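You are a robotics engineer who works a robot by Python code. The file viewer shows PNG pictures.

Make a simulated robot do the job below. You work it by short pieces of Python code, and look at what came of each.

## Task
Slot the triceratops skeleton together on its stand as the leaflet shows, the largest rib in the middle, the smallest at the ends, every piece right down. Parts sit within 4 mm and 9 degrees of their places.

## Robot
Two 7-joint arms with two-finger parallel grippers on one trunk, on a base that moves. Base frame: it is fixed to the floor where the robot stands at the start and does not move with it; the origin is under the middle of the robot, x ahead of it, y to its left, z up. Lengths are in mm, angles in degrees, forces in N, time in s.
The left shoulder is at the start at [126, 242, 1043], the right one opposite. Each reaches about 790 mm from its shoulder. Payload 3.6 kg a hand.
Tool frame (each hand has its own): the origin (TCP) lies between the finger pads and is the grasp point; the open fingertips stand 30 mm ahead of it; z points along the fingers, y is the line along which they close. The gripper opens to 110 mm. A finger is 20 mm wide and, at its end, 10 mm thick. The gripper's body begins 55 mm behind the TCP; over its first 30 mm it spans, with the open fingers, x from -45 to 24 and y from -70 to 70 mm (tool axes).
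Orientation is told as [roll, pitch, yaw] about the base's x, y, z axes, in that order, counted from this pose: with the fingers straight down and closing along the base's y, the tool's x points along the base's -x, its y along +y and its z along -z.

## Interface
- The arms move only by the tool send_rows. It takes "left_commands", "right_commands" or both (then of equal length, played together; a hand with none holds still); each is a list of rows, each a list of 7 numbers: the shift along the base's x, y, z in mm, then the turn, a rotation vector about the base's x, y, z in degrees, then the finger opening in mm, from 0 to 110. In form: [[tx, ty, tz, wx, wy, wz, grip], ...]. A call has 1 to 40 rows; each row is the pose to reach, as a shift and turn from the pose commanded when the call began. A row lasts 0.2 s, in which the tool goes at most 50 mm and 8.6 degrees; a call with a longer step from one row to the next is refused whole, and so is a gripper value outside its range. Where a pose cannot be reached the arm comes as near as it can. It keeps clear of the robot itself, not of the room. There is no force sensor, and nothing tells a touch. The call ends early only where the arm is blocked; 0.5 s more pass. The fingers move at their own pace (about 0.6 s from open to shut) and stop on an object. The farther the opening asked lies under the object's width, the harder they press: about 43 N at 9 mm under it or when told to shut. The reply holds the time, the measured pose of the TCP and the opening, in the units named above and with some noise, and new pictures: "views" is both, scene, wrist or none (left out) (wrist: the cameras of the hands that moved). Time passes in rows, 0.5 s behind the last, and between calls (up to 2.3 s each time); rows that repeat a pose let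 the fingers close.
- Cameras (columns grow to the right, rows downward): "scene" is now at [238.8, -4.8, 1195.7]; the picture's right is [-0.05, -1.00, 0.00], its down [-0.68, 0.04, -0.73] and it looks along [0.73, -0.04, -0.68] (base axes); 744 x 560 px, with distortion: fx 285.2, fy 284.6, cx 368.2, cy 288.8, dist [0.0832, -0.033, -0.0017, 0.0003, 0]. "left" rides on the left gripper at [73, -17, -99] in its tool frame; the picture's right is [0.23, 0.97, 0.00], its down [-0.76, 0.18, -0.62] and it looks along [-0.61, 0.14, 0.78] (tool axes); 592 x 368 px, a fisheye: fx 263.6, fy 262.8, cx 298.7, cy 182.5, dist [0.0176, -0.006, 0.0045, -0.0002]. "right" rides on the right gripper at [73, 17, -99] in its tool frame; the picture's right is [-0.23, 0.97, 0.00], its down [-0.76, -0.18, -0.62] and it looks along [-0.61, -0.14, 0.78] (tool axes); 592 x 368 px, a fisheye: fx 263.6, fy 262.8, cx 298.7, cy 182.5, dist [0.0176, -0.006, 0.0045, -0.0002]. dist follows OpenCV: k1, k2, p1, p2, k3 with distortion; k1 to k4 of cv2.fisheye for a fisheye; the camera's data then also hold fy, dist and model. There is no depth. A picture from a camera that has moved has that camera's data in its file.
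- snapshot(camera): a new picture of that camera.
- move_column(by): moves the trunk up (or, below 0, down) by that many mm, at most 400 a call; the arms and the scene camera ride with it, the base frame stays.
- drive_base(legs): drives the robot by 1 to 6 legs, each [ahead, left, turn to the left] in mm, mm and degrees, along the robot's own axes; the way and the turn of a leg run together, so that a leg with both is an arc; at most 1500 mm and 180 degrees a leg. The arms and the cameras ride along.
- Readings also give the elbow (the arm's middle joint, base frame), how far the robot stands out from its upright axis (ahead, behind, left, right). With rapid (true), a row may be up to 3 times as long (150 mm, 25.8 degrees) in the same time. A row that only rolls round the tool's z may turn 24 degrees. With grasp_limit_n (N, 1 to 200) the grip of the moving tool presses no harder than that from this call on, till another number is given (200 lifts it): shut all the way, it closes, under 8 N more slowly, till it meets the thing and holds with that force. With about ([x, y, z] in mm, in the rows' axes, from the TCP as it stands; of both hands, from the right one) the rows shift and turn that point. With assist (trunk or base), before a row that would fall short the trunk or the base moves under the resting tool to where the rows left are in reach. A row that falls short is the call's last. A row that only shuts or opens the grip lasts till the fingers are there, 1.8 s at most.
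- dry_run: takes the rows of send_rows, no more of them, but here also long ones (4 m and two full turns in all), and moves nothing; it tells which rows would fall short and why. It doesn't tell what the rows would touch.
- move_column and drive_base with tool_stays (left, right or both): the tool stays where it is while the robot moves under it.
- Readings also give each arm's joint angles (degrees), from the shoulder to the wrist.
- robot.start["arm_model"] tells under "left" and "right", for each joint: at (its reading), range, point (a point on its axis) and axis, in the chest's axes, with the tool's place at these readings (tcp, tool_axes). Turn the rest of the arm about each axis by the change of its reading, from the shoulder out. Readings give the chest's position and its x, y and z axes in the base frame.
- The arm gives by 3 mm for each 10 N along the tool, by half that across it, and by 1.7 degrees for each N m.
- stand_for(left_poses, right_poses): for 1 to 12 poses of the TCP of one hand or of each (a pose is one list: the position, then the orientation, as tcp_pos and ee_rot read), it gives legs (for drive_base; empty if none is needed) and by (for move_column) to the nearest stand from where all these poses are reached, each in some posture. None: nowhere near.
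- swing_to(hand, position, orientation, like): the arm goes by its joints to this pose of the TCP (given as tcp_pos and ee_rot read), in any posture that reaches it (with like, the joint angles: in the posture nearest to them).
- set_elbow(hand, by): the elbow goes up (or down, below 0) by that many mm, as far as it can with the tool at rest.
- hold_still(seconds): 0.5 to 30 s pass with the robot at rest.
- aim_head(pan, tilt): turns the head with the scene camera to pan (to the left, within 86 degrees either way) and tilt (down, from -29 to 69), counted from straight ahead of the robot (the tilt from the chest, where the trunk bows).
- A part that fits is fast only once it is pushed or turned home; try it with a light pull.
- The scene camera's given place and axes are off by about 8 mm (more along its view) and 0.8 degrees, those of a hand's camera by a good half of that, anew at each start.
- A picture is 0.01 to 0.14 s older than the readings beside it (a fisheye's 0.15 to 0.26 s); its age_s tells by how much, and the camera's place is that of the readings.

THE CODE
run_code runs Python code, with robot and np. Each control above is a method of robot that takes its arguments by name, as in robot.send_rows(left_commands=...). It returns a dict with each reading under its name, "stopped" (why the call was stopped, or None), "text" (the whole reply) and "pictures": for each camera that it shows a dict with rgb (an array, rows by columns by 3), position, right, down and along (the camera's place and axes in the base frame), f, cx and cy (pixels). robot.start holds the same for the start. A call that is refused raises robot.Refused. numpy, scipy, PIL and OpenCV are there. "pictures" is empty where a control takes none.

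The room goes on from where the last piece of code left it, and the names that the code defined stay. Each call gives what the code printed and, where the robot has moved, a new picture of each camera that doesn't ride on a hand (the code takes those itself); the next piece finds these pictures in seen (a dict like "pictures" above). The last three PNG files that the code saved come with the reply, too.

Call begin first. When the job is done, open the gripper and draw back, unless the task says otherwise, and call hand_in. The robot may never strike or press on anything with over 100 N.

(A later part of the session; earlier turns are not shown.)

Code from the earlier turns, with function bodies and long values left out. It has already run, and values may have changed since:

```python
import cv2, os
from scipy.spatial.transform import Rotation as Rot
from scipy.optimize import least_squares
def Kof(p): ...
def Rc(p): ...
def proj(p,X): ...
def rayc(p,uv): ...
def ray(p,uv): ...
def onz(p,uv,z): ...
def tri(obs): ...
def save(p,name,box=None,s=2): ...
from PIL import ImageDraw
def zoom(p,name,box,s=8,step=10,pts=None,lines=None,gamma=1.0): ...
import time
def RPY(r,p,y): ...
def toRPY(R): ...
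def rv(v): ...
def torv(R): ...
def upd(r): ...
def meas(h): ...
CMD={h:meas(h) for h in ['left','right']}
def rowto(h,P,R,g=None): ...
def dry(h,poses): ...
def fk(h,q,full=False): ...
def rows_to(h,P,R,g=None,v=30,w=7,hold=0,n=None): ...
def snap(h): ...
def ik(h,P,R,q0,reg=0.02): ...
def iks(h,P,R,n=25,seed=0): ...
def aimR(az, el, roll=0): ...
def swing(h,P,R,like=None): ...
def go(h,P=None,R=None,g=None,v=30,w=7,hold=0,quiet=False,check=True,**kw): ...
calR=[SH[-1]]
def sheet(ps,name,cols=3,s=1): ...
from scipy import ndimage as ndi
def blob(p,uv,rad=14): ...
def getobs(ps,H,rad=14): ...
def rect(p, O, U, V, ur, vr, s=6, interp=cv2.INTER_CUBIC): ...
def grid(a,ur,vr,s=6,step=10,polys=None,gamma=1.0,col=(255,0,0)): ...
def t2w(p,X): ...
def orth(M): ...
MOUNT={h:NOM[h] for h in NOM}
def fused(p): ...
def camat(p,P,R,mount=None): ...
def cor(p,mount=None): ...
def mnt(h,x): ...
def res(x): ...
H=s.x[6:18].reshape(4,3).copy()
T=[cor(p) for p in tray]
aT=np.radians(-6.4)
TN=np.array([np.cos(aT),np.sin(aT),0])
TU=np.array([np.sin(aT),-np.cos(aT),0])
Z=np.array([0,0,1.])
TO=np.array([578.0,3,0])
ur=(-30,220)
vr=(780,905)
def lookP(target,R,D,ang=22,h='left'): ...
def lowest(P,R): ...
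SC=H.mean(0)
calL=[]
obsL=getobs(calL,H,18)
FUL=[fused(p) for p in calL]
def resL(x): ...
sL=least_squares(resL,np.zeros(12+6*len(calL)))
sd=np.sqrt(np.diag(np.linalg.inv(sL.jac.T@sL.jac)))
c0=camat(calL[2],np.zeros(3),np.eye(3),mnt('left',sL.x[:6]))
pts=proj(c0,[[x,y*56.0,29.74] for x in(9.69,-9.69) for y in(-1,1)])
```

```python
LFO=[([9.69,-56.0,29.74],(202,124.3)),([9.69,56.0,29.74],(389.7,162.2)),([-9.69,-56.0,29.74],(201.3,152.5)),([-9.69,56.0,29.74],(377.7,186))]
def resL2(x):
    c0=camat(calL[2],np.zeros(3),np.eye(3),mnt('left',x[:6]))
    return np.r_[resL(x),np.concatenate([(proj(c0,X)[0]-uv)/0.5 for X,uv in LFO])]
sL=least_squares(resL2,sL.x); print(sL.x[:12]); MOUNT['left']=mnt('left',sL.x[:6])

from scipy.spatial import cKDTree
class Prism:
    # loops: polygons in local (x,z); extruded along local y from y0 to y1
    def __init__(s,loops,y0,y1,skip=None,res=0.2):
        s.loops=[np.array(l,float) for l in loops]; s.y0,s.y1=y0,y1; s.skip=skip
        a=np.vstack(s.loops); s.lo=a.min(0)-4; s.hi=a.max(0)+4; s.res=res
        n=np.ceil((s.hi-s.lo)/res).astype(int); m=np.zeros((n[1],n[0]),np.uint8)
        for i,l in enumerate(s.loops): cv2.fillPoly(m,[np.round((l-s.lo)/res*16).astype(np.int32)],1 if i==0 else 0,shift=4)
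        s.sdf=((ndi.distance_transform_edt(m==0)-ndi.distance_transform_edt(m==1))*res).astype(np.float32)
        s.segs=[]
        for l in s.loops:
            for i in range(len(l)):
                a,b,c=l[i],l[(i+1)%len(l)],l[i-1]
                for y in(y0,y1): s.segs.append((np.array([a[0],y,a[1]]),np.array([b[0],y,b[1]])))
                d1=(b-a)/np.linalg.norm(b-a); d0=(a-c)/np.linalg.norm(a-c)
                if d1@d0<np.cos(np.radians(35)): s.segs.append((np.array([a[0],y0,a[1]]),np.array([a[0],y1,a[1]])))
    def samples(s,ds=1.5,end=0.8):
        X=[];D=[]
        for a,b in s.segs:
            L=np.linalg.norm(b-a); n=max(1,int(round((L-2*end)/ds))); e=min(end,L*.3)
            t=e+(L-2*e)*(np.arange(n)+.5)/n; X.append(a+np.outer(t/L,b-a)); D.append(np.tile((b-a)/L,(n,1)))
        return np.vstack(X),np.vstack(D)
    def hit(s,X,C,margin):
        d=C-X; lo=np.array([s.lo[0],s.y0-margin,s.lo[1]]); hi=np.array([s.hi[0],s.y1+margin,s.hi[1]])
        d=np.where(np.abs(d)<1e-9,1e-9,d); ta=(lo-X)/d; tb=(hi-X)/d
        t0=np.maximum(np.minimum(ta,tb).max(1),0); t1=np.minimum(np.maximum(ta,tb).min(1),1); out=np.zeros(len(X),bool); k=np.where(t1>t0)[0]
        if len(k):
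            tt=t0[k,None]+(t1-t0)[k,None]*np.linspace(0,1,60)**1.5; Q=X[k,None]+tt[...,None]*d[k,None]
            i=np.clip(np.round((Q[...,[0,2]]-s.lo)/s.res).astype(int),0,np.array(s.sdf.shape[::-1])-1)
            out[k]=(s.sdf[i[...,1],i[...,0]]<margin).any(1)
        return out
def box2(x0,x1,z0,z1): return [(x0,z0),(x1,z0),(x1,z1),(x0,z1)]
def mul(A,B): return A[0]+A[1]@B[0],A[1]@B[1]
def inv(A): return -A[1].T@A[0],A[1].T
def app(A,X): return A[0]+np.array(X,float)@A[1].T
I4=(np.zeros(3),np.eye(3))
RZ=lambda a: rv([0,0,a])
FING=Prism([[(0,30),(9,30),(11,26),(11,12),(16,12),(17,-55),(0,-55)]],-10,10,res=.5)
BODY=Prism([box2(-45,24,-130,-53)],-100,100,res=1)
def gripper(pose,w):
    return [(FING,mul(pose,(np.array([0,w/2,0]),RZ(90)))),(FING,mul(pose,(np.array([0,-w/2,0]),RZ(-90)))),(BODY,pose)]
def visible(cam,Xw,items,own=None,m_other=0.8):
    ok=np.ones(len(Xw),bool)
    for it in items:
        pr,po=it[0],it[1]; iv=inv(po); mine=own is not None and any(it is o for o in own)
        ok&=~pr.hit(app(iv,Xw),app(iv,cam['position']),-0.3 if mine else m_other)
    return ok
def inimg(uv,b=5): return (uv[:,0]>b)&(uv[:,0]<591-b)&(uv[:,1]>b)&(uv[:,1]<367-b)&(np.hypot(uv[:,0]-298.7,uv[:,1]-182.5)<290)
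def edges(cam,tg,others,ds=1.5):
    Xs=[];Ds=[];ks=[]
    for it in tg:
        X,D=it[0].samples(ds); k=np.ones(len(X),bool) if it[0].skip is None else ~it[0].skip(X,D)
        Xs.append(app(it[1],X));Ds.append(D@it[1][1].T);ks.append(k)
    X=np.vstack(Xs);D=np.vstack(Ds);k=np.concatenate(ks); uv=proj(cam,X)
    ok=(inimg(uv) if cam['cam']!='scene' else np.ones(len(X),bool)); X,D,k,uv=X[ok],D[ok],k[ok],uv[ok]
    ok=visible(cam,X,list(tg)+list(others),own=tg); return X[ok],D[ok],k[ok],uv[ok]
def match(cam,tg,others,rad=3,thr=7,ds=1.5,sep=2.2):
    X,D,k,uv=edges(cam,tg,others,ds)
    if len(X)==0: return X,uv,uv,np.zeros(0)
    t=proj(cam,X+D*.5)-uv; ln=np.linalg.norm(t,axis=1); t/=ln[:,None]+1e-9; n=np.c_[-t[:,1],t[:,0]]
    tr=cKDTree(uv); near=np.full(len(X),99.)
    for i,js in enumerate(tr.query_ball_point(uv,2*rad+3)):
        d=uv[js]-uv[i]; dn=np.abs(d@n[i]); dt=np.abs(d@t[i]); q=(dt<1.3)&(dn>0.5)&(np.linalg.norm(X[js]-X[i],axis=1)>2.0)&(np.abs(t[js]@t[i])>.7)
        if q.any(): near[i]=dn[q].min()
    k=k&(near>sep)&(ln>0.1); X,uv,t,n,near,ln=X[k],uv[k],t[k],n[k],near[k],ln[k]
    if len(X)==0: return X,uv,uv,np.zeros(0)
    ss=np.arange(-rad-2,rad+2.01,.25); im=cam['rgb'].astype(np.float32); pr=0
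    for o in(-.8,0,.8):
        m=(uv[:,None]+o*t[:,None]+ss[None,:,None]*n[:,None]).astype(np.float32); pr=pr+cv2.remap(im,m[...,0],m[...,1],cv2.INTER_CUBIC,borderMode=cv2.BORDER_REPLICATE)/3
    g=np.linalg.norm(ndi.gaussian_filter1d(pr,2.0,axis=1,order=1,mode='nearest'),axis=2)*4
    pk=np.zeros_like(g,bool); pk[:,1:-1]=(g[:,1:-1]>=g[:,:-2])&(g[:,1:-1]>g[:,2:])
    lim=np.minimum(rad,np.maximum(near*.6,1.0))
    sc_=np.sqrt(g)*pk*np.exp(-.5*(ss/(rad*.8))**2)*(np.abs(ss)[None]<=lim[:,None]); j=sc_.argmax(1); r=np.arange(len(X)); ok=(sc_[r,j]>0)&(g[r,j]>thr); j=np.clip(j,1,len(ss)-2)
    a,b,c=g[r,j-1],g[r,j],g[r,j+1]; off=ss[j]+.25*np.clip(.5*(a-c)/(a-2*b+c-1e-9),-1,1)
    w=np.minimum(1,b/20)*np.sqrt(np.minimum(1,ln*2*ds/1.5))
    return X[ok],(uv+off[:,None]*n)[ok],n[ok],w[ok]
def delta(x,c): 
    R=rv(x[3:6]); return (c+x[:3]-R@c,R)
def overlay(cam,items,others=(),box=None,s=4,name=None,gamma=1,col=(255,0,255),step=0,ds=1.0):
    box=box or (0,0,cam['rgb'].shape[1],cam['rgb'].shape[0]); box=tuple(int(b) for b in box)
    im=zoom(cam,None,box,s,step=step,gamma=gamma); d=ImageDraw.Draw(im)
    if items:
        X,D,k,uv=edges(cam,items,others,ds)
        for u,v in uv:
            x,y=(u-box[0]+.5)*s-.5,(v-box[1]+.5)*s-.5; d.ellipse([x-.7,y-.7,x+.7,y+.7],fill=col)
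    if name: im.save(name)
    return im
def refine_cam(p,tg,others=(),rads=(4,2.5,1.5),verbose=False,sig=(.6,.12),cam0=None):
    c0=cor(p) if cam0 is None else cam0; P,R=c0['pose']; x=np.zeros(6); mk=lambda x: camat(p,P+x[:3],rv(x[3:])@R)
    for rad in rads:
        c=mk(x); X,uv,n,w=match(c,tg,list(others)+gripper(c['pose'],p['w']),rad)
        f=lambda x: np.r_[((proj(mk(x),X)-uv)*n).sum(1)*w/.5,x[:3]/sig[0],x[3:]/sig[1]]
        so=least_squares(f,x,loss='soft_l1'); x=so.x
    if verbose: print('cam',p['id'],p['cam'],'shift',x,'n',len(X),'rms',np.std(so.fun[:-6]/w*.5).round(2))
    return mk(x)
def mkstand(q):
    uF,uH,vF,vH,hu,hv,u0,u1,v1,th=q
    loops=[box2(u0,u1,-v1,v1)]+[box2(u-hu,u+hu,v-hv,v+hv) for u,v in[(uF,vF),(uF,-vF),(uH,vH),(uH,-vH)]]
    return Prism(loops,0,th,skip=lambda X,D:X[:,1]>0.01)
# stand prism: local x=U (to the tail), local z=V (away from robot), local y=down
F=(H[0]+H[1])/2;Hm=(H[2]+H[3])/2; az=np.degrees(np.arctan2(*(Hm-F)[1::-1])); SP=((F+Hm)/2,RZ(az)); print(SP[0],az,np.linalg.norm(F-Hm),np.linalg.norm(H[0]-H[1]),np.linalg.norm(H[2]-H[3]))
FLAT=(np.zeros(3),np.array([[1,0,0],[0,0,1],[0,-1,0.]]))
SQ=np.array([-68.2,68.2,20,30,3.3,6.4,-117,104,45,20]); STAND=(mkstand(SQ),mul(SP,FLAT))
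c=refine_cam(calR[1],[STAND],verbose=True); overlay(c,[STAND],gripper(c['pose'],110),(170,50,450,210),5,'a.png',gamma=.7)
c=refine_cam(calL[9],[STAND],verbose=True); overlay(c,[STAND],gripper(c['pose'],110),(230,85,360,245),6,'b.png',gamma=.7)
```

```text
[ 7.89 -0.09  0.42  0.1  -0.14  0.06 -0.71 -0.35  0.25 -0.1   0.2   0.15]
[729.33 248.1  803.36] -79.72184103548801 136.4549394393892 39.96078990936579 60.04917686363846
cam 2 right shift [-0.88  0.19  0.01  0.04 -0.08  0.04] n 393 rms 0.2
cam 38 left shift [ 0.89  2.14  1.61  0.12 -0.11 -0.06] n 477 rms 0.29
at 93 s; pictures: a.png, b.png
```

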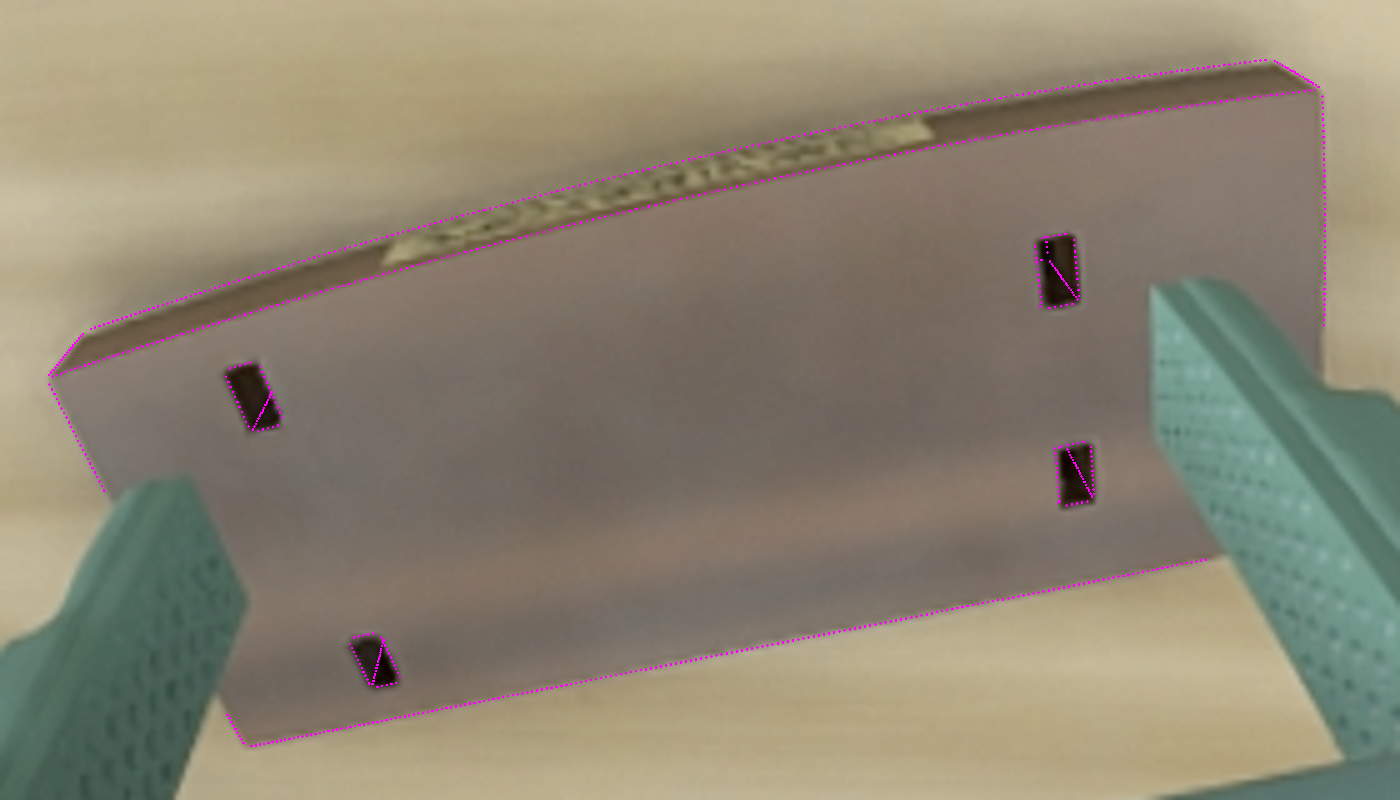

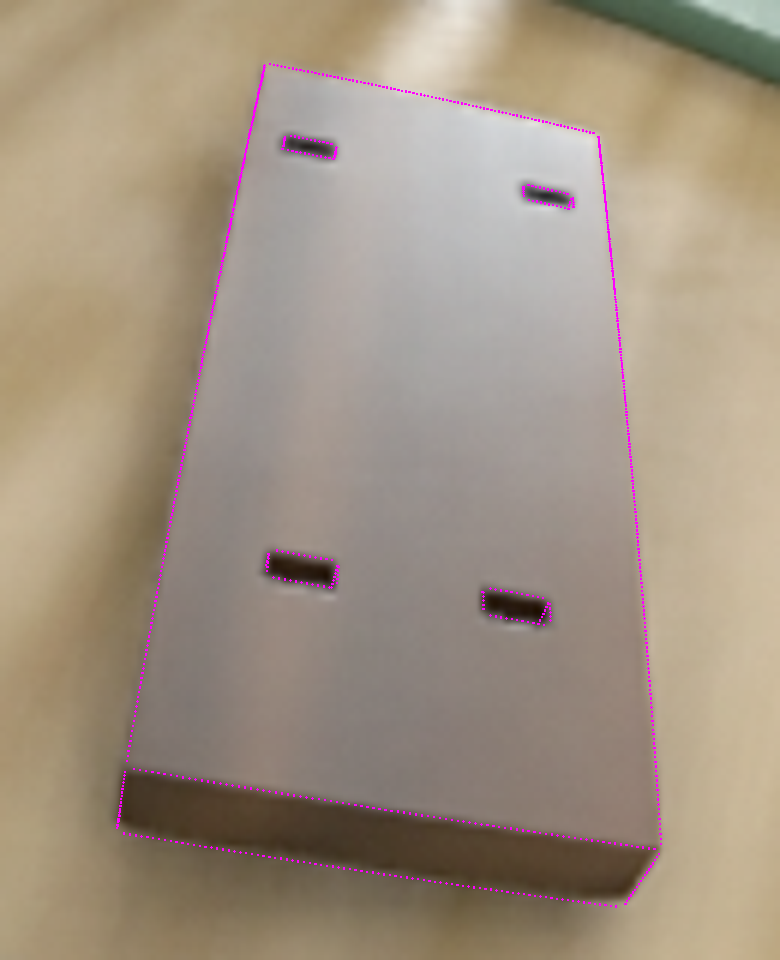

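```python
views=calR+calL; data=[]
for p in views:
    c=refine_cam(p,[STAND]); X,uv,n,w=match(c,[STAND],gripper(c['pose'],p['w']),2); Xl=app(inv(SP),X); J=np.zeros((len(X),3,9))
    u,v=Xl[:,0],Xl[:,1]; e=1e-3
    J[np.abs(u-SQ[6])<e,0,6]=1; J[np.abs(u-SQ[7])<e,0,7]=1; k=np.abs(np.abs(v)-SQ[8])<e; J[k,1,8]=np.sign(v[k])
    for iu,iv in((0,2),(1,3)):
        h=(np.abs(u-SQ[iu])<5)&(np.abs(v)<40); J[h,0,iu]=1; J[h,1,iv]=np.sign(v[h])
        k=h&(np.abs(np.abs(u-SQ[iu])-SQ[4])<e); J[k,0,4]=np.sign(u-SQ[iu])[k]
        dv=v-np.sign(v)*SQ[iv]; k=h&(np.abs(np.abs(dv)-SQ[5])<e); J[k,1,5]=np.sign(dv)[k]
    data.append((p,fused(p),Xl,J,uv,n,w))
def f(x):
    dq=x[:9]; S_=(SP[0]+[0,0,x[9]],rv([x[10],x[11],x[12]])@SP[1]); r=[]
    for (p,fu,Xl,J,uv,n,w),d in zip(data,x[13:].reshape(-1,6)):
        c=camat(p,fu[0]+d[:3],rv(d[3:])@fu[1]); r+=[((proj(c,app(S_,Xl+J@dq))-uv)*n).sum(1)*w/.7,d/[.6,.6,.6,.12,.12,.12]]
    return np.r_[np.concatenate(r),x[10:12]/.05]
t0=time.time(); so=least_squares(f,np.zeros(13+6*len(views)),loss='soft_l1',max_nfev=8); print(time.time()-t0)
print(SQ[:9]+so.x[:9],so.x[9:13]); print(so.x[13:].reshape(-1,6))
```

```text
6.734003782272339
[ -68.11   68.29   20.08   30.06    3.24    6.31 -116.38  103.18   44.92] [ 0.1  -0.07  0.19  0.05]
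[[ 0.43 -0.22 -0.33 -0.04 -0.04  0.18]
 [-0.48  0.12 -0.67  0.03 -0.09  0.1 ]
 [ 0.83  0.57 -0.22 -0.08 -0.2   0.12]
 [-0.02 -0.42  0.14  0.01 -0.05 -0.01]
 [ 0.02 -0.82  0.02  0.03 -0.03 -0.05]
 [ 0.84  0.04  2.21  0.12  0.08  0.01]
 [-0.01  0.65  0.39 -0.    0.1   0.01]
 [-0.47 -1.02  0.56  0.11 -0.12 -0.06]
 [ 0.88  0.45 -0.28 -0.09  0.07  0.02]
 [ 0.18 -0.01  0.04 -0.1   0.05  0.1 ]
 [ 0.26 -0.16  0.5   0.   -0.09  0.07]
 [-0.55 -0.69 -0.68 -0.04  0.04  0.06]
 [-0.05  0.27 -0.61  0.07 -0.02  0.14]
 [ 0.65  0.08  0.38 -0.03 -0.01  0.21]
 [ 1.91 -0.22  0.81  0.2   0.23 -0.05]
 [ 2.38  1.52 -2.04 -0.38  0.01  0.04]
 [ 0.17  1.17 -0.52 -0.18 -0.42 -0.11]
 [ 1.27 -0.6  -0.02  0.02  0.13 -0.22]
 [ 0.38 -0.19 -0.05  0.12  0.03 -0.16]
 [ 0.95  0.55  0.36  0.23  0.06 -0.27]
 [ 1.1   0.73 -0.16  0.01  0.12  0.11]
 [ 0.64 -0.23 -0.28 -0.07 -0.13 -0.09]
 [ 1.06  1.1   0.8   0.09  0.06  0.01]]
at 93 s; pictures: none, as the robot has not moved
```

```python
SQ[:9]+=so.x[:9]; SP=(SP[0]+[0,0,.1],RZ(so.x[12])@SP[1]); STAND=(mkstand(SQ),mul(SP,FLAT))
def sym(half): return list(half)+[(-x,z) for x,z in half[::-1] if x!=0]
TH=6.0
FLh=[(3.3,-13.5),(3.3,-2),(4.8,0),(12,0),(17,-9),(23,-22),(27.5,-42),(30.5,-57),(27.5,-73),(28.5,-86),(26,-93),(26,-104),(14,-104),(14,-93),(13.5,-85),(15,-57),(9.5,-33.5)]
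FL=Prism([sym(FLh)],-TH/2,TH/2,skip=lambda X,D:X[:,2]<-88)
RT=np.c_[TU,TN,Z]; print(np.linalg.det(RT))
def fit_pose(cams,prs,pose,others=None,dof=(1,1,1,1,1,1),sig=(3,3,3,2,2,2),rads=(4,2.5,1.5),verbose=True,centre=(0,0,0),free=False,thr=7):
    # pose change in the part's own axes; prs: list of prisms with the same pose
    prs=prs if isinstance(prs,list) else [prs]; idx=np.where(dof)[0]; sig=np.array(sig,float)[idx]; nd=len(idx); x=np.zeros(nd+(3*len(cams) if free else 0))
    def mk(x):
        d=np.zeros(6); d[idx]=x[:nd]; return mul(pose,delta(d,np.array(centre,float)))
    def cm(x,i):
        if not free: return cams[i]
        c=dict(cams[i]); c['position']=c['position']+x[nd+3*i:nd+3*i+3]; return c
    for rad in rads:
        po=mk(x); M=[]
        for i,c in enumerate(cams):
            X,uv,n,w=match(cm(x,i),[(pr,po) for pr in prs],list(others or [])+(gripper(c['pose'],c['w']) if c['cam']!='scene' else []),rad,thr=thr); M.append((app(inv(po),X),uv,n,w))
        def f(x):
            po=mk(x); return np.concatenate([((proj(cm(x,i),app(po,X))-uv)*n).sum(1)*w/.6 for i,(X,uv,n,w) in enumerate(M) if len(X)]+[x[:nd]/sig,x[nd:]/.25])
        so=least_squares(f,x,loss='cauchy'); x=so.x
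    if verbose:
        d=np.zeros(6); d[idx]=x[:nd]; sd=np.zeros(6); sd[idx]=np.sqrt(np.diag(np.linalg.inv(so.jac.T@so.jac)))[:nd]
        print('fit d',d,'sd',sd,'n',[len(m[0]) for m in M],'med px',np.round(np.median(np.abs(so.fun[:-len(x)]))*.6,2),'cam',x[nd:])
    return mk(x)
def show(pose,n=''): print(n,pose[0],Rot.from_matrix(pose[1]).as_euler('xyz',degrees=True))
FLp=(TO+12.6*TU+3*TN+892.5*Z,RT)
RG=RPY(0,0,-96.4)
go('right',FLp[0]+[0,0,42],RG,hold=3); p=snap('right'); c=cor(p)
FLp=fit_pose([T[0],T[1],T[7],T[8],c],FL,FLp,free=True); show(FLp); show(mul(inv(c['pose']),FLp),'in tool')
sheet([overlay(k,[(FL,FLp)],gripper(k['pose'],k['w']),(*(proj(k,app(FLp,[0,0,-30]))[0]-60),*(proj(k,app(FLp,[0,0,-30]))[0]+60)),6) for k in (T[0],T[1],T[8],c)],'a.png',cols=2)
```

```text
1.0
right at [577.4 -11.  935.5] [  0.   -0.2 -96.6] err [-2.18 -1.14  1.  ] [-0.2   0.02 -0.2 ] w 30.0 stop None
fit d [-0.62 -0.13  0.44  0.14  0.19  0.11] sd [0.19 0.2  0.34 0.07 0.1  0.1 ] n [199, 257, 198, 281, 190] med px 0.18 cam [ 0.32  0.67  0.13 -0.48 -0.07  0.01 -0.03 -0.58  0.06 -0.03  0.05 -0.15  1.4   0.02 -0.07]
 [579.52  -9.23 892.94] [  0.14   0.19 -96.29]
in tool [ 1.45  1.29 42.02] [-179.85   -0.34  179.68]
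at 94 s; pictures: scene, a.png
```

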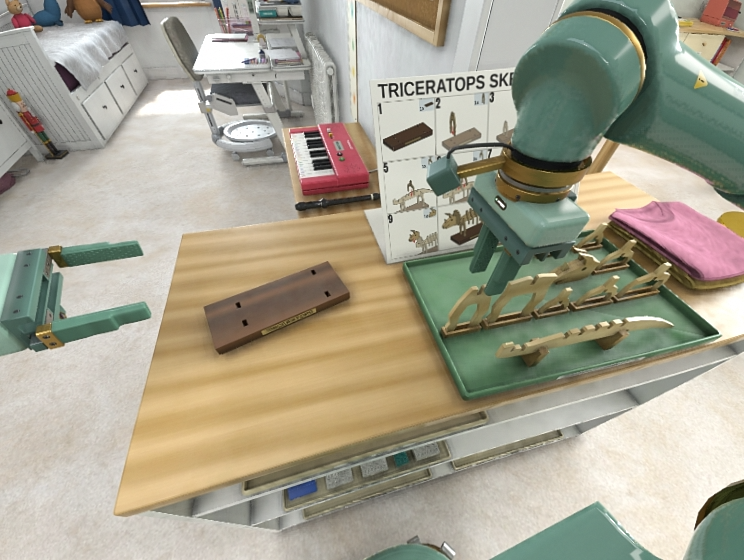

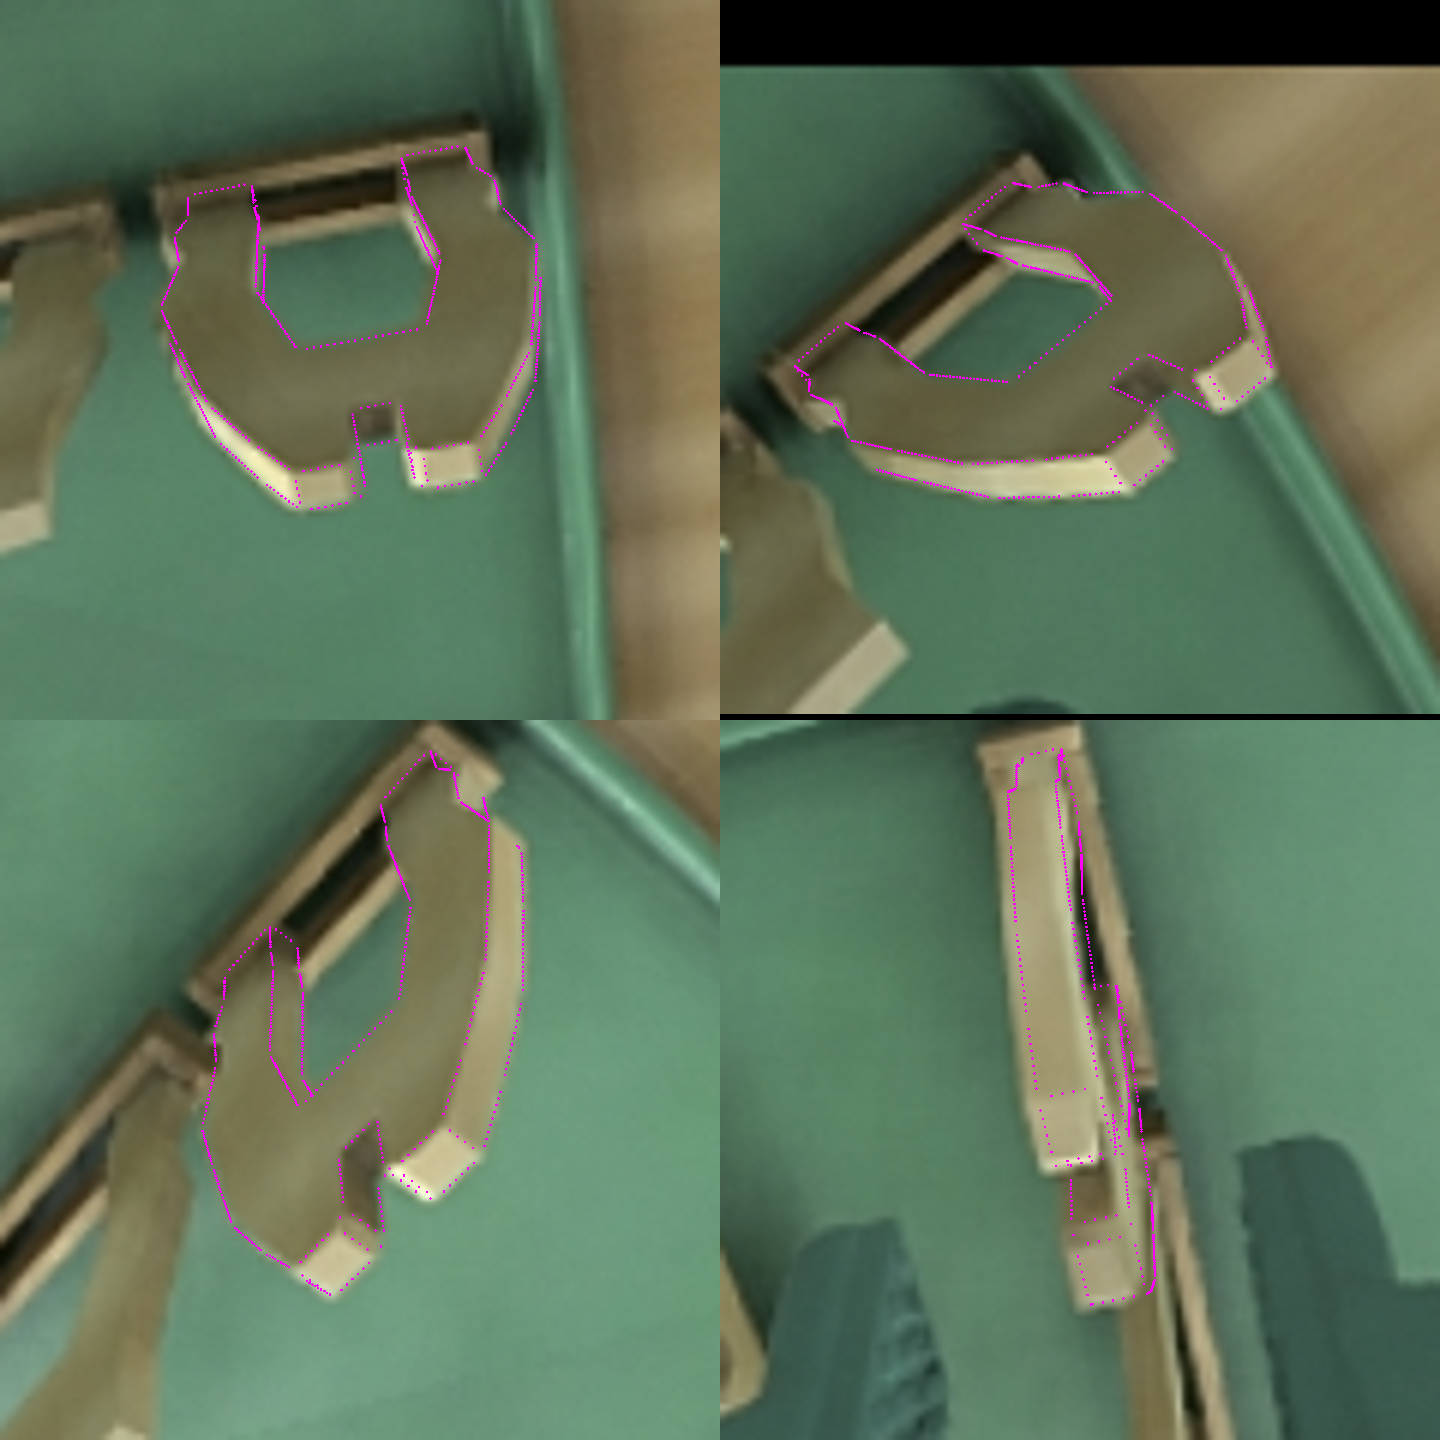

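```python
def intool(p,prs,pose,dof=(1,1,0,0,0,0),others=None,**kw):
    c=cor(p); po=fit_pose([c],prs,pose,others=others,dof=dof,**kw); G=mul(inv(c['pose']),po); show(G,'in tool'); return G,c,po
def around(c,X,r=60,ry=None):
    u=proj(c,X)[0]; ry=ry or r; return (u[0]-r,u[1]-ry,u[0]+r,u[1]+ry)
G,c,po=intool(p,FL,FLp)
go('right',CMD['right'][0]+RG@[G[0][0],G[0][1],0]+[0,0,-41],v=12,hold=3); p=snap('right')
G,c,po=intool(p,FL,FLp)
overlay(c,[(FL,po)],gripper(c['pose'],c['w']),(220,20,380,220),5,'a.png')
```

```text
fit d [ 0.23 -1.4   0.    0.    0.    0.  ] sd [0.15 0.05 0.   0.   0.   0.  ] n [190] med px 0.11 cam []
in tool [ 1.21 -0.1  42.02] [-179.85   -0.34  179.68]
right at [578.7  -8.9 894.4] [  0.   -0.2 -96.6] err [-0.91 -0.26  0.9 ] [-0.2   0.02 -0.2 ] w 30.0 stop None
fit d [0.15 0.02 0.   0.   0.   0.  ] sd [0.1  0.04 0.   0.   0.   0.  ] n [204] med px 0.17 cam []
in tool [-0.44  0.35  0.95] [-179.82   -0.3   179.74]
at 95 s; pictures: scene, a.png
```

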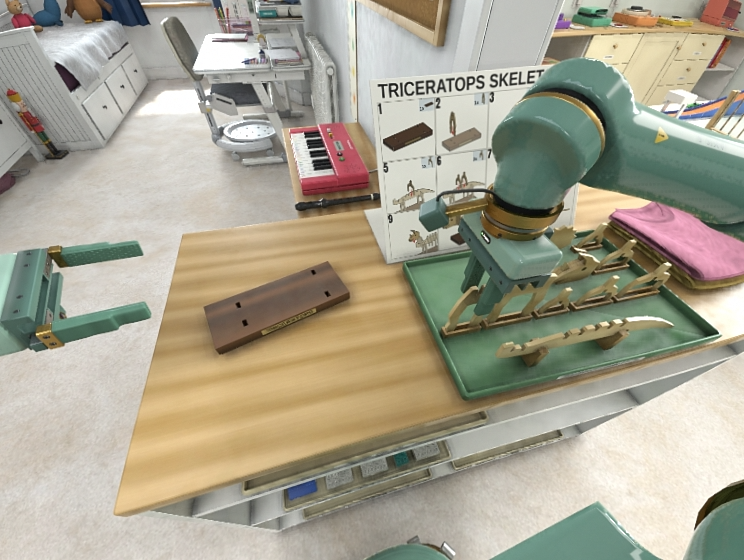

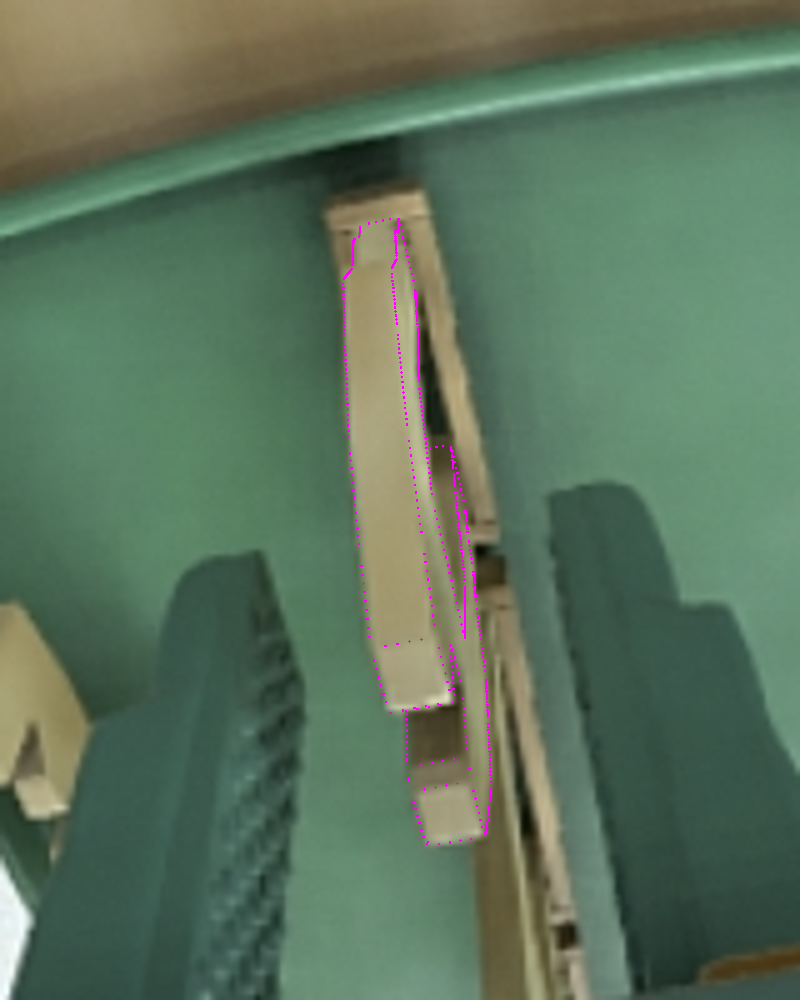

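```python
go('right',g=10,hold=1); go('right',g=0,hold=3); p1=snap('right'); G1,c,po=intool(p1,FL,FLp)
go('right',CMD['right'][0]+[0,0,20],v=5); go('right',CMD['right'][0]+[0,0,45],v=15,hold=2); p2=snap('right')
c2=cor(p2); G2,c2,po2=intool(p2,FL,mul(c2['pose'],G1))
sheet([overlay(c,[(FL,po)],gripper(c['pose'],c['w']),(220,20,380,220),4),overlay(c2,[(FL,po2)],gripper(c2['pose'],c2['w']),(220,20,380,220),4)],'a.png',cols=2)
```

```text
right at [578.8  -9.8 893.5] [ -0.1  -0.2 -96.6] err [-0.81 -1.16  0.  ] [-0.19  0.12 -0.2 ] w 9.9 stop None
right at [578.4  -9.5 893.4] [ -0.1  -0.2 -96.6] err [-1.21 -0.86 -0.1 ] [-0.19  0.12 -0.2 ] w 5.5 stop None
fit d [-0.22 -0.46  0.    0.    0.    0.  ] sd [0.24 0.06 0.   0.   0.   0.  ] n [121] med px 0.19 cam []
in tool [ 0.13 -0.06  0.48] [-179.76   -0.31  179.73]
right at [579.3  -9.4 915. ] [ -0.1  -0.2 -96.6] err [-0.31 -0.76  1.5 ] [-0.19  0.12 -0.2 ] w 5.5 stop None
right at [578.2  -9.5 959.5] [ -0.1  -0.2 -96.6] err [-1.41 -0.86  1.  ] [-0.19  0.12 -0.2 ] w 5.5 stop None
fit d [ 0.05 -0.01  0.    0.    0.    0.  ] sd [0.22 0.06 0.   0.   0.   0.  ] n [124] med px 0.23 cam []
in tool [ 0.08 -0.07  0.48] [-179.76   -0.31  179.73]
at 99 s; pictures: scene, a.png
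```

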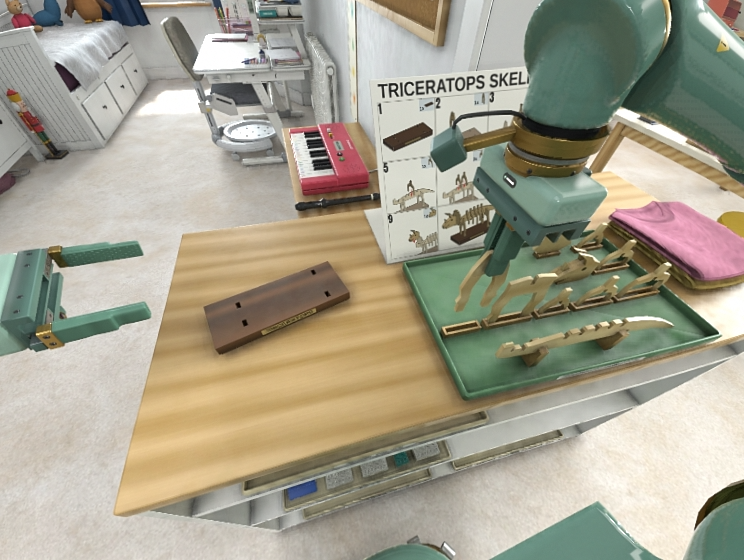

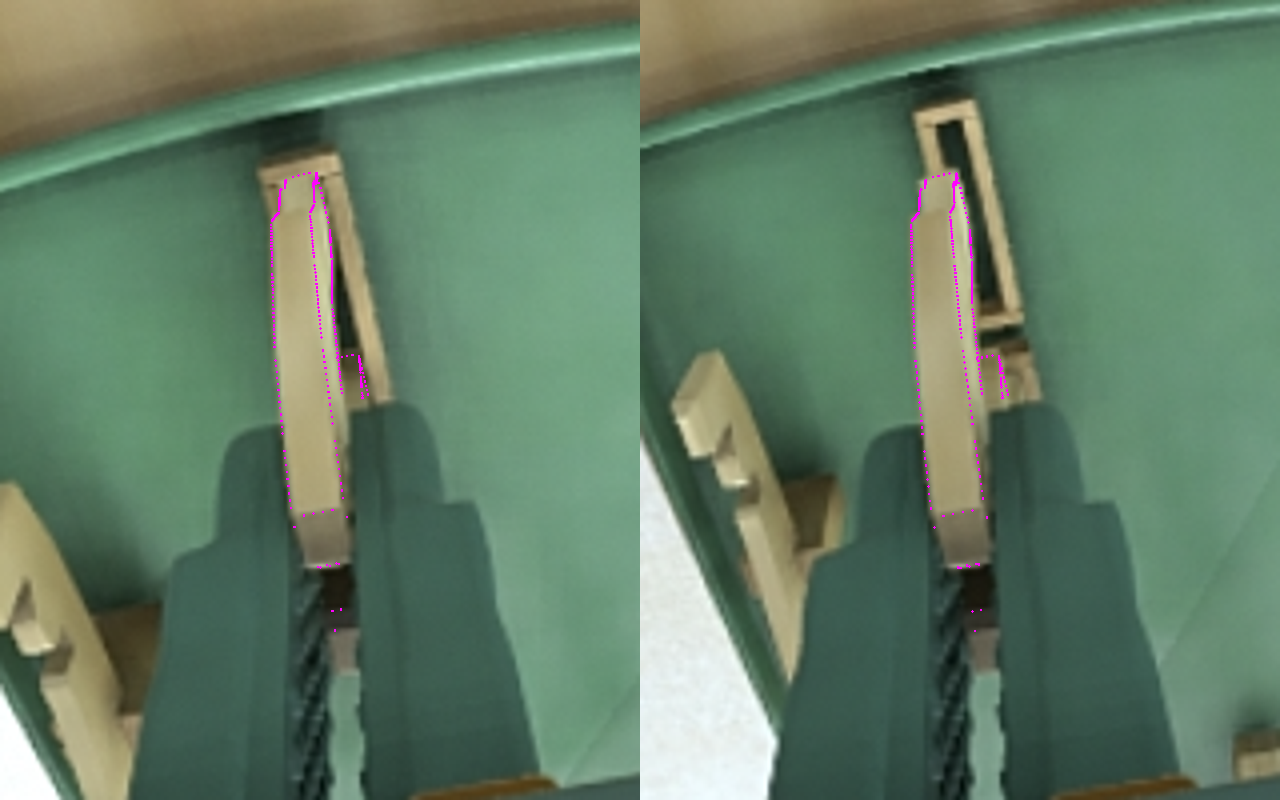

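```python
def S(u,v,z=0): return app(SP,[u,v,z])
azS=np.degrees(np.arctan2(SP[1][1,0],SP[1][0,0])); print(azS)
RX=RPY(0,0,azS+90)   # tool pose for cross pieces
G=G2
go('left',S(-200,-18,60),aimR(azS,8))
go('right',[620,130,975],RPY(0,0,-45)); go('right',S(-68,0,175),RX)
Rl=aimR(azS,5); print(Rl[:,1],SP[1][:,1])
go('left',S(-125,-18,55),Rl,hold=3); go('right',hold=1)
pl=snap('left'); pr=snap('right'); save(pl,'a.png'); save(pr,'b.png')
```

```text
-79.66918552825356
left at [674.  441.1 865.2] [-1.1 81.9 99.2] err [-1.75 -0.53  1.74] [ 0.12 -0.13 -0.04] w 110.1 stop None
right at [618.  128.7 976.6] [  0.1  -0.2 -45. ] err [-2.  -1.3  1.6] [-0.07 -0.21  0.  ] w 5.5 stop None
right at [715.6 313.3 979. ] [ 0.  -0.3 10.4] err [-1.53 -1.7   0.54] [ 0.05 -0.3   0.07] w 5.5 stop None
[-0.98 -0.18  0.  ] [0.98 0.18 0.  ]
left at [688.8 367.7 857.5] [-1.  84.8 99.6] err [-0.4  -0.15 -0.96] [ 0.21 -0.05  0.27] w 110.1 stop None
right at [717.1 313.5 978.8] [ 0.  -0.3 10.3] err [-0.03 -1.5   0.34] [ 0.05 -0.3  -0.03] w 5.5 stop None
at 107 s; pictures: scene, a.png, b.png
```

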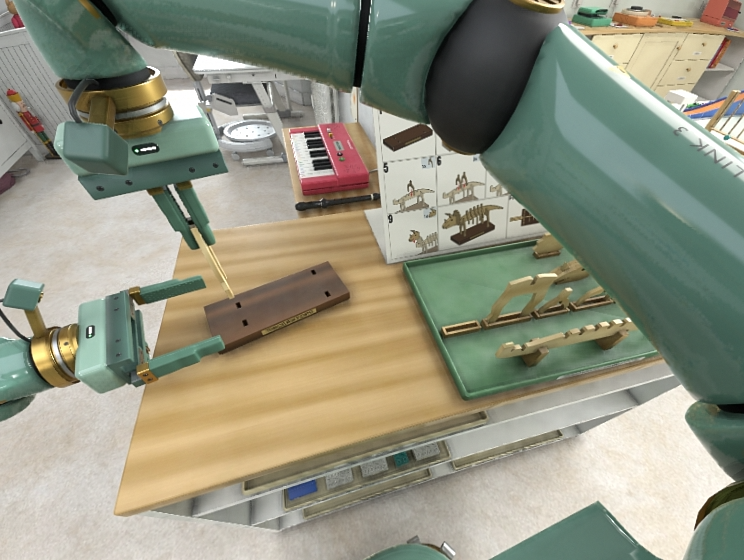

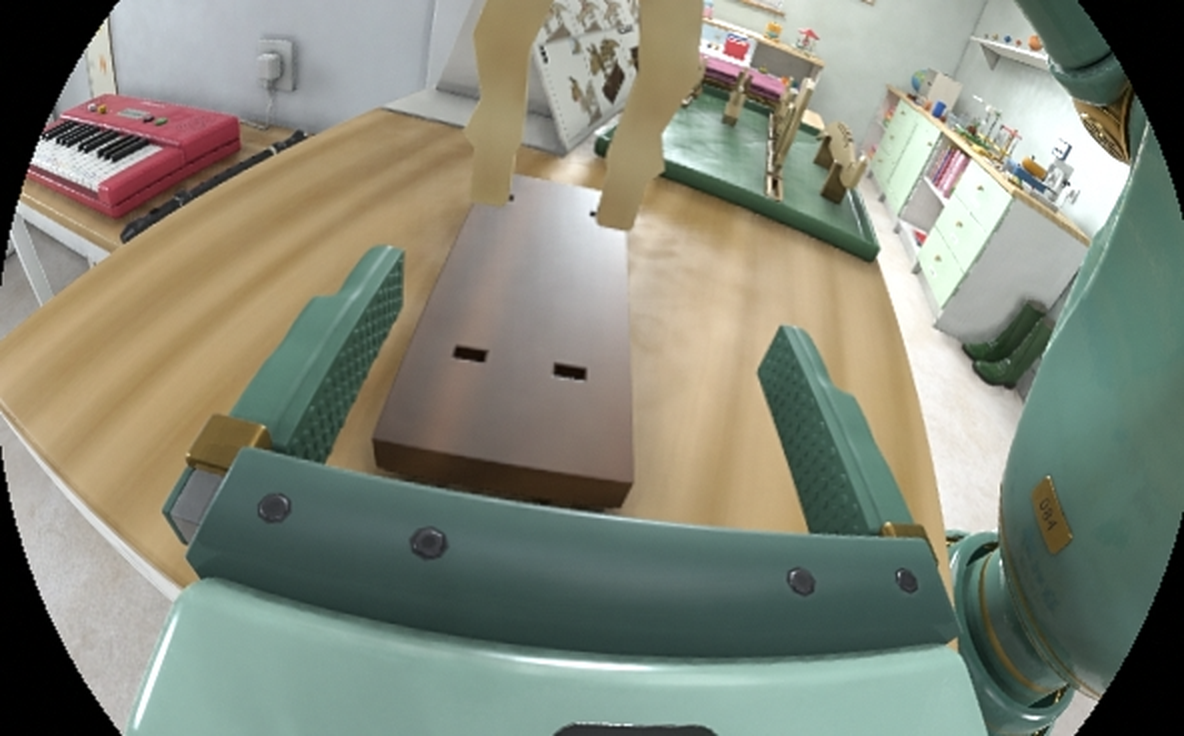

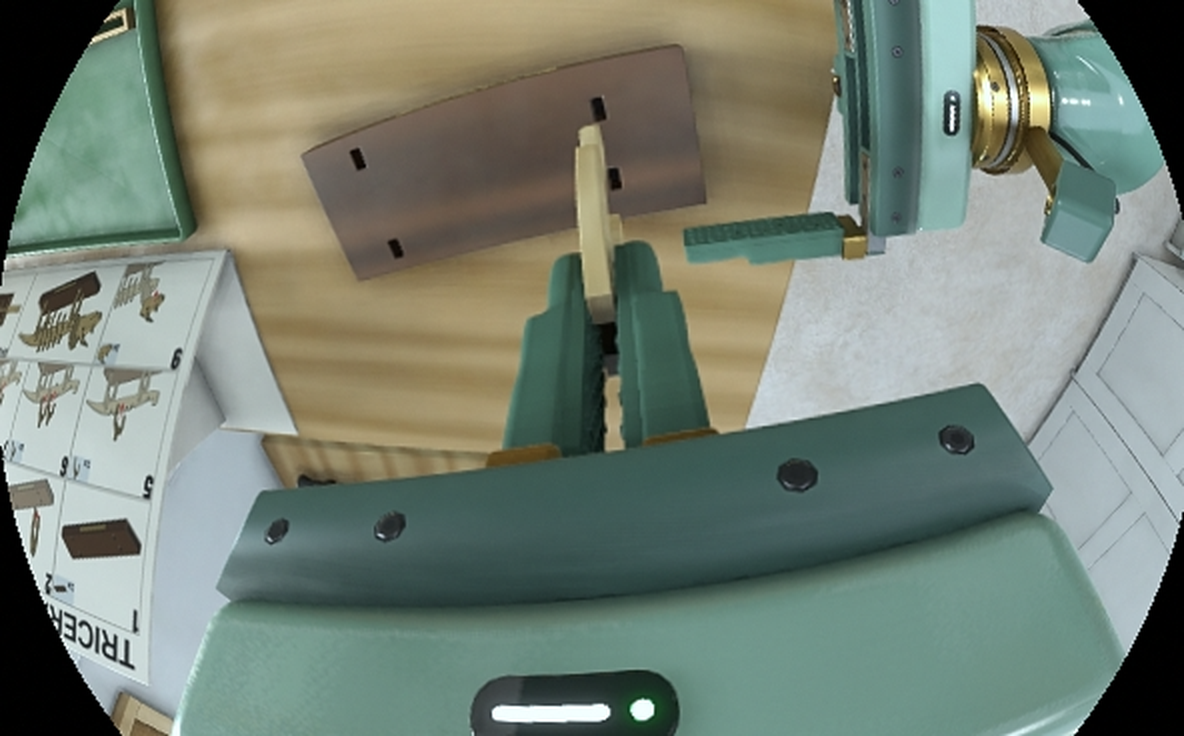

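```python
go('right',S(-68,0,135),hold=3); pl2=snap('left'); pr2=snap('right')
PLACED=[]
def both(pl,pr,prs,G,verbose=True,ref=None):
    prs=prs if isinstance(prs,list) else [prs]; ref=ref or [STAND]; oth=[o for o in PLACED if not any(o is r for r in ref)]
    c0=cor(pr); held=[(q,mul(c0['pose'],G)) for q in prs]; l0=cor(pl)
    cr=refine_cam(pr,ref,held+oth+gripper(l0['pose'],pl['w']),verbose=verbose)
    cl=refine_cam(pl,ref,held+oth+gripper(c0['pose'],pr['w']),verbose=verbose)
    return cl,cr
def face(c,pose,y,ur,vr,s=8,polys=None,step=5,gamma=1,flip=False):
    return grid(rect(c,app(pose,[0,y,0]),pose[1][:,0],pose[1][:,2],ur,vr,s),ur,vr,s,step,polys,gamma)
ims=[]
for a,b in((pl,pr),(pl2,pr2)):
    cl,cr=both(a,b,FL,G); po=mul(cr['pose'],G); show(mul(inv(SP),po)); y=np.sign(app(inv(po),cl['position'])[1])*3
    ims.append(face(cl,po,y,(-40,40),(-115,-25),10,[np.r_[FL.loops[0],FL.loops[0][:1]]]))
sheet(ims,'a.png',cols=2)
```

```text
right at [714.4 312.5 938.6] [ 0.  -0.3 10.3] err [-2.73 -2.5   0.14] [ 0.05 -0.3  -0.03] w 5.5 stop None
cam 44 right shift [-0.47 -0.07  1.56  0.03  0.13 -0.1 ] n 303 rms 0.31
cam 43 left shift [ 0.57  0.23 -0.98  0.05 -0.11 -0.01] n 365 rms 0.41
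 [-65.93  -0.6  176.84] [ 0.29  0.15 90.15]
cam 46 right shift [-0.46  0.26  0.52  0.06 -0.06  0.08] n 401 rms 0.33
cam 45 left shift [ 0.95 -0.56 -0.63  0.11 -0.   -0.23] n 303 rms 0.25
 [-66.56  -2.48 135.73] [ 0.32 -0.   90.26]
at 108 s; pictures: scene, a.png
```

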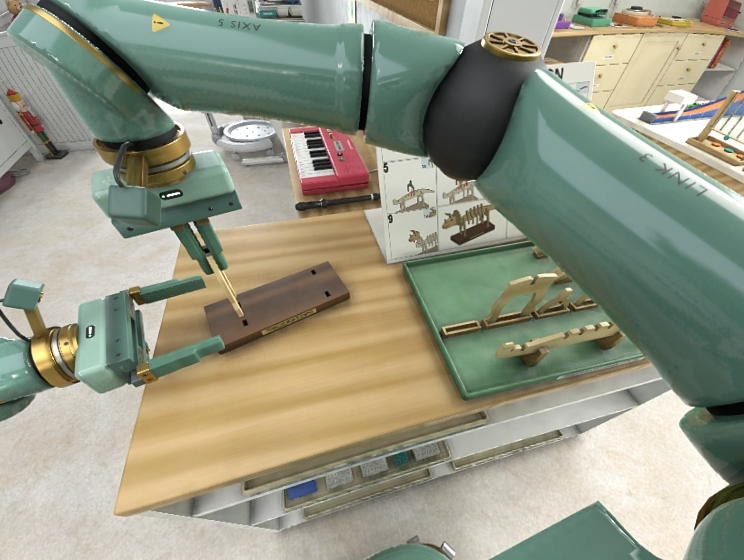

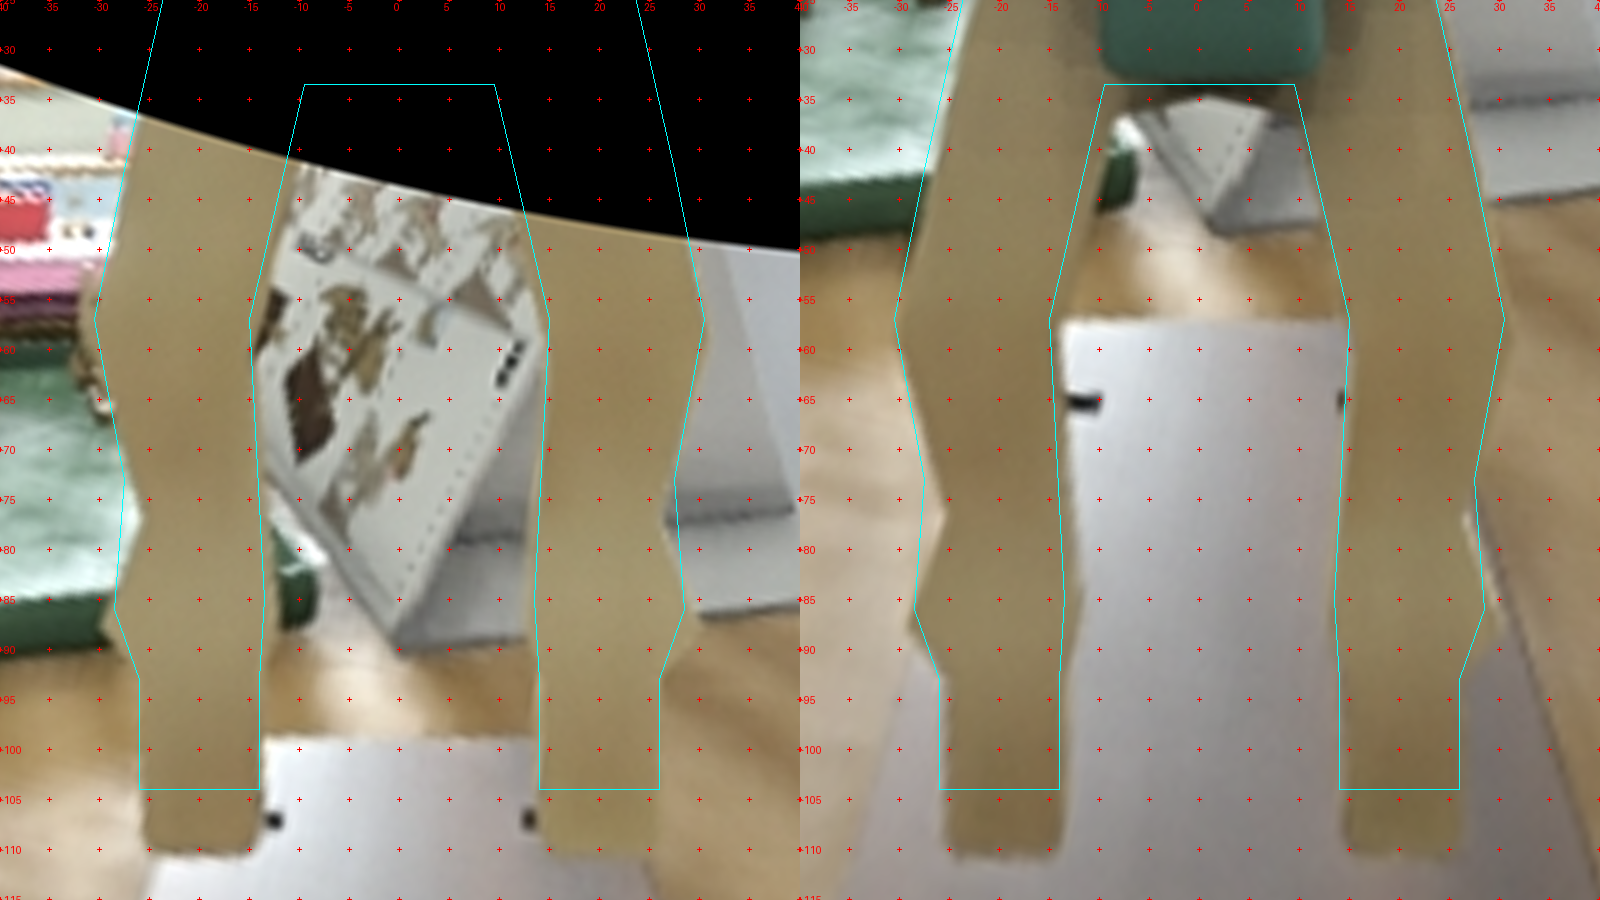

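```python
FLh=[(3.3,-13.5),(3.3,-2),(4.8,0),(12,0),(17,-9),(23,-22),(27.3,-42),(30.4,-57),(26.2,-76),(29.4,-86.5),(26,-92),(26,-108.7),(25,-109.7),(15,-109.7),(14,-108.7),(14,-93),(12.5,-85),(14.7,-57),(9,-35.3),(0,-33.7)]
FL=Prism([sym(FLh)],-TH/2,TH/2)
def measure(prs,G,target,ref,pics=None,refs=None,sig=(1.5,.5,1.5,.3,.6,.3),draw=True,r=70,verbose=True,rads=(3,2,1.5)):
    pl,pr=pics or (snap('left'),snap('right')); prs=prs if isinstance(prs,list) else [prs]
    cl,cr=both(pl,pr,prs,G,verbose=verbose,ref=refs); po0=mul(cr['pose'],G)
    oth=[STAND]+PLACED
    po=fit_pose([cl,cr],prs,po0,others=oth+gripper(cr['pose'],pr['w'])+gripper(cl['pose'],pl['w']),sig=sig,rads=rads,centre=ref,verbose=verbose)
    e=SP[1].T@(app(po,ref)-app(target,ref)); a=SP[1].T@torv(po[1]@target[1].T)
    e0=SP[1].T@(app(po0,ref)-app(target,ref)); print('ERR u,v,z',e,'rot',a,' (own cam only',e0,')')
    if draw:
        o=oth+gripper(cr['pose'],pr['w'])+gripper(cl['pose'],pl['w']); X=app(po,ref); it=[(q,po) for q in prs]+([STAND]+PLACED)
        sheet([overlay(c,it,o[len(oth):],around(c,X,r),int(round(400/r)),gamma=.8) for c in(cl,cr)],'a.png',cols=2)
    global M_; M_=dict(cl=cl,cr=cr,po=po,e=e,a=a,G=mul(inv(cr['pose']),po),pics=(pl,pr)); return M_
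FLt=mul(SP,(np.array([SQ[0],0,109.7]),RZ(90))); FLref=np.array([0,0,-109.7])
G=(G[0]+[0,0,1.0],G[1])
m=measure(FL,G,FLt,FLref,pics=(pl,pr),draw=False); show(m['G'])
m=measure(FL,G,FLt,FLref,pics=(pl2,pr2)); show(m['G'])
```

```text
cam 44 right shift [-0.47 -0.07  1.56  0.03  0.13 -0.1 ] n 303 rms 0.31
cam 43 left shift [ 0.54  0.2  -0.99  0.06 -0.11  0.02] n 343 rms 0.39
fit d [ 0.   -0.05  0.    0.08  0.17  0.31] sd [0.08 0.14 0.15 0.08 0.11 0.28] n [123, 154] med px 0.22 cam []
ERR u,v,z [ 1.69 -0.88 66.14] rot [-0.32  0.36  0.46]  (own cam only [ 1.63 -0.88 66.14] )
 [-0.25 -0.27  1.48] [-179.68   -0.49  179.43]
cam 46 right shift [-0.46  0.26  0.52  0.06 -0.06  0.08] n 401 rms 0.33
cam 45 left shift [ 0.95 -0.56 -0.63  0.12 -0.   -0.23] n 305 rms 0.25
fit d [ 0.26 -0.33 -0.53  0.    0.29  0.09] sd [0.08 0.12 0.12 0.07 0.08 0.21] n [217, 153] med px 0.22 cam []
ERR u,v,z [ 1.27 -2.2  24.5 ] rot [-0.28  0.33  0.35]  (own cam only [ 0.94 -2.47 25.03] )
 [-0.73 -0.41  2.02] [-179.75   -0.6   179.65]
at 108 s; pictures: a.png
```

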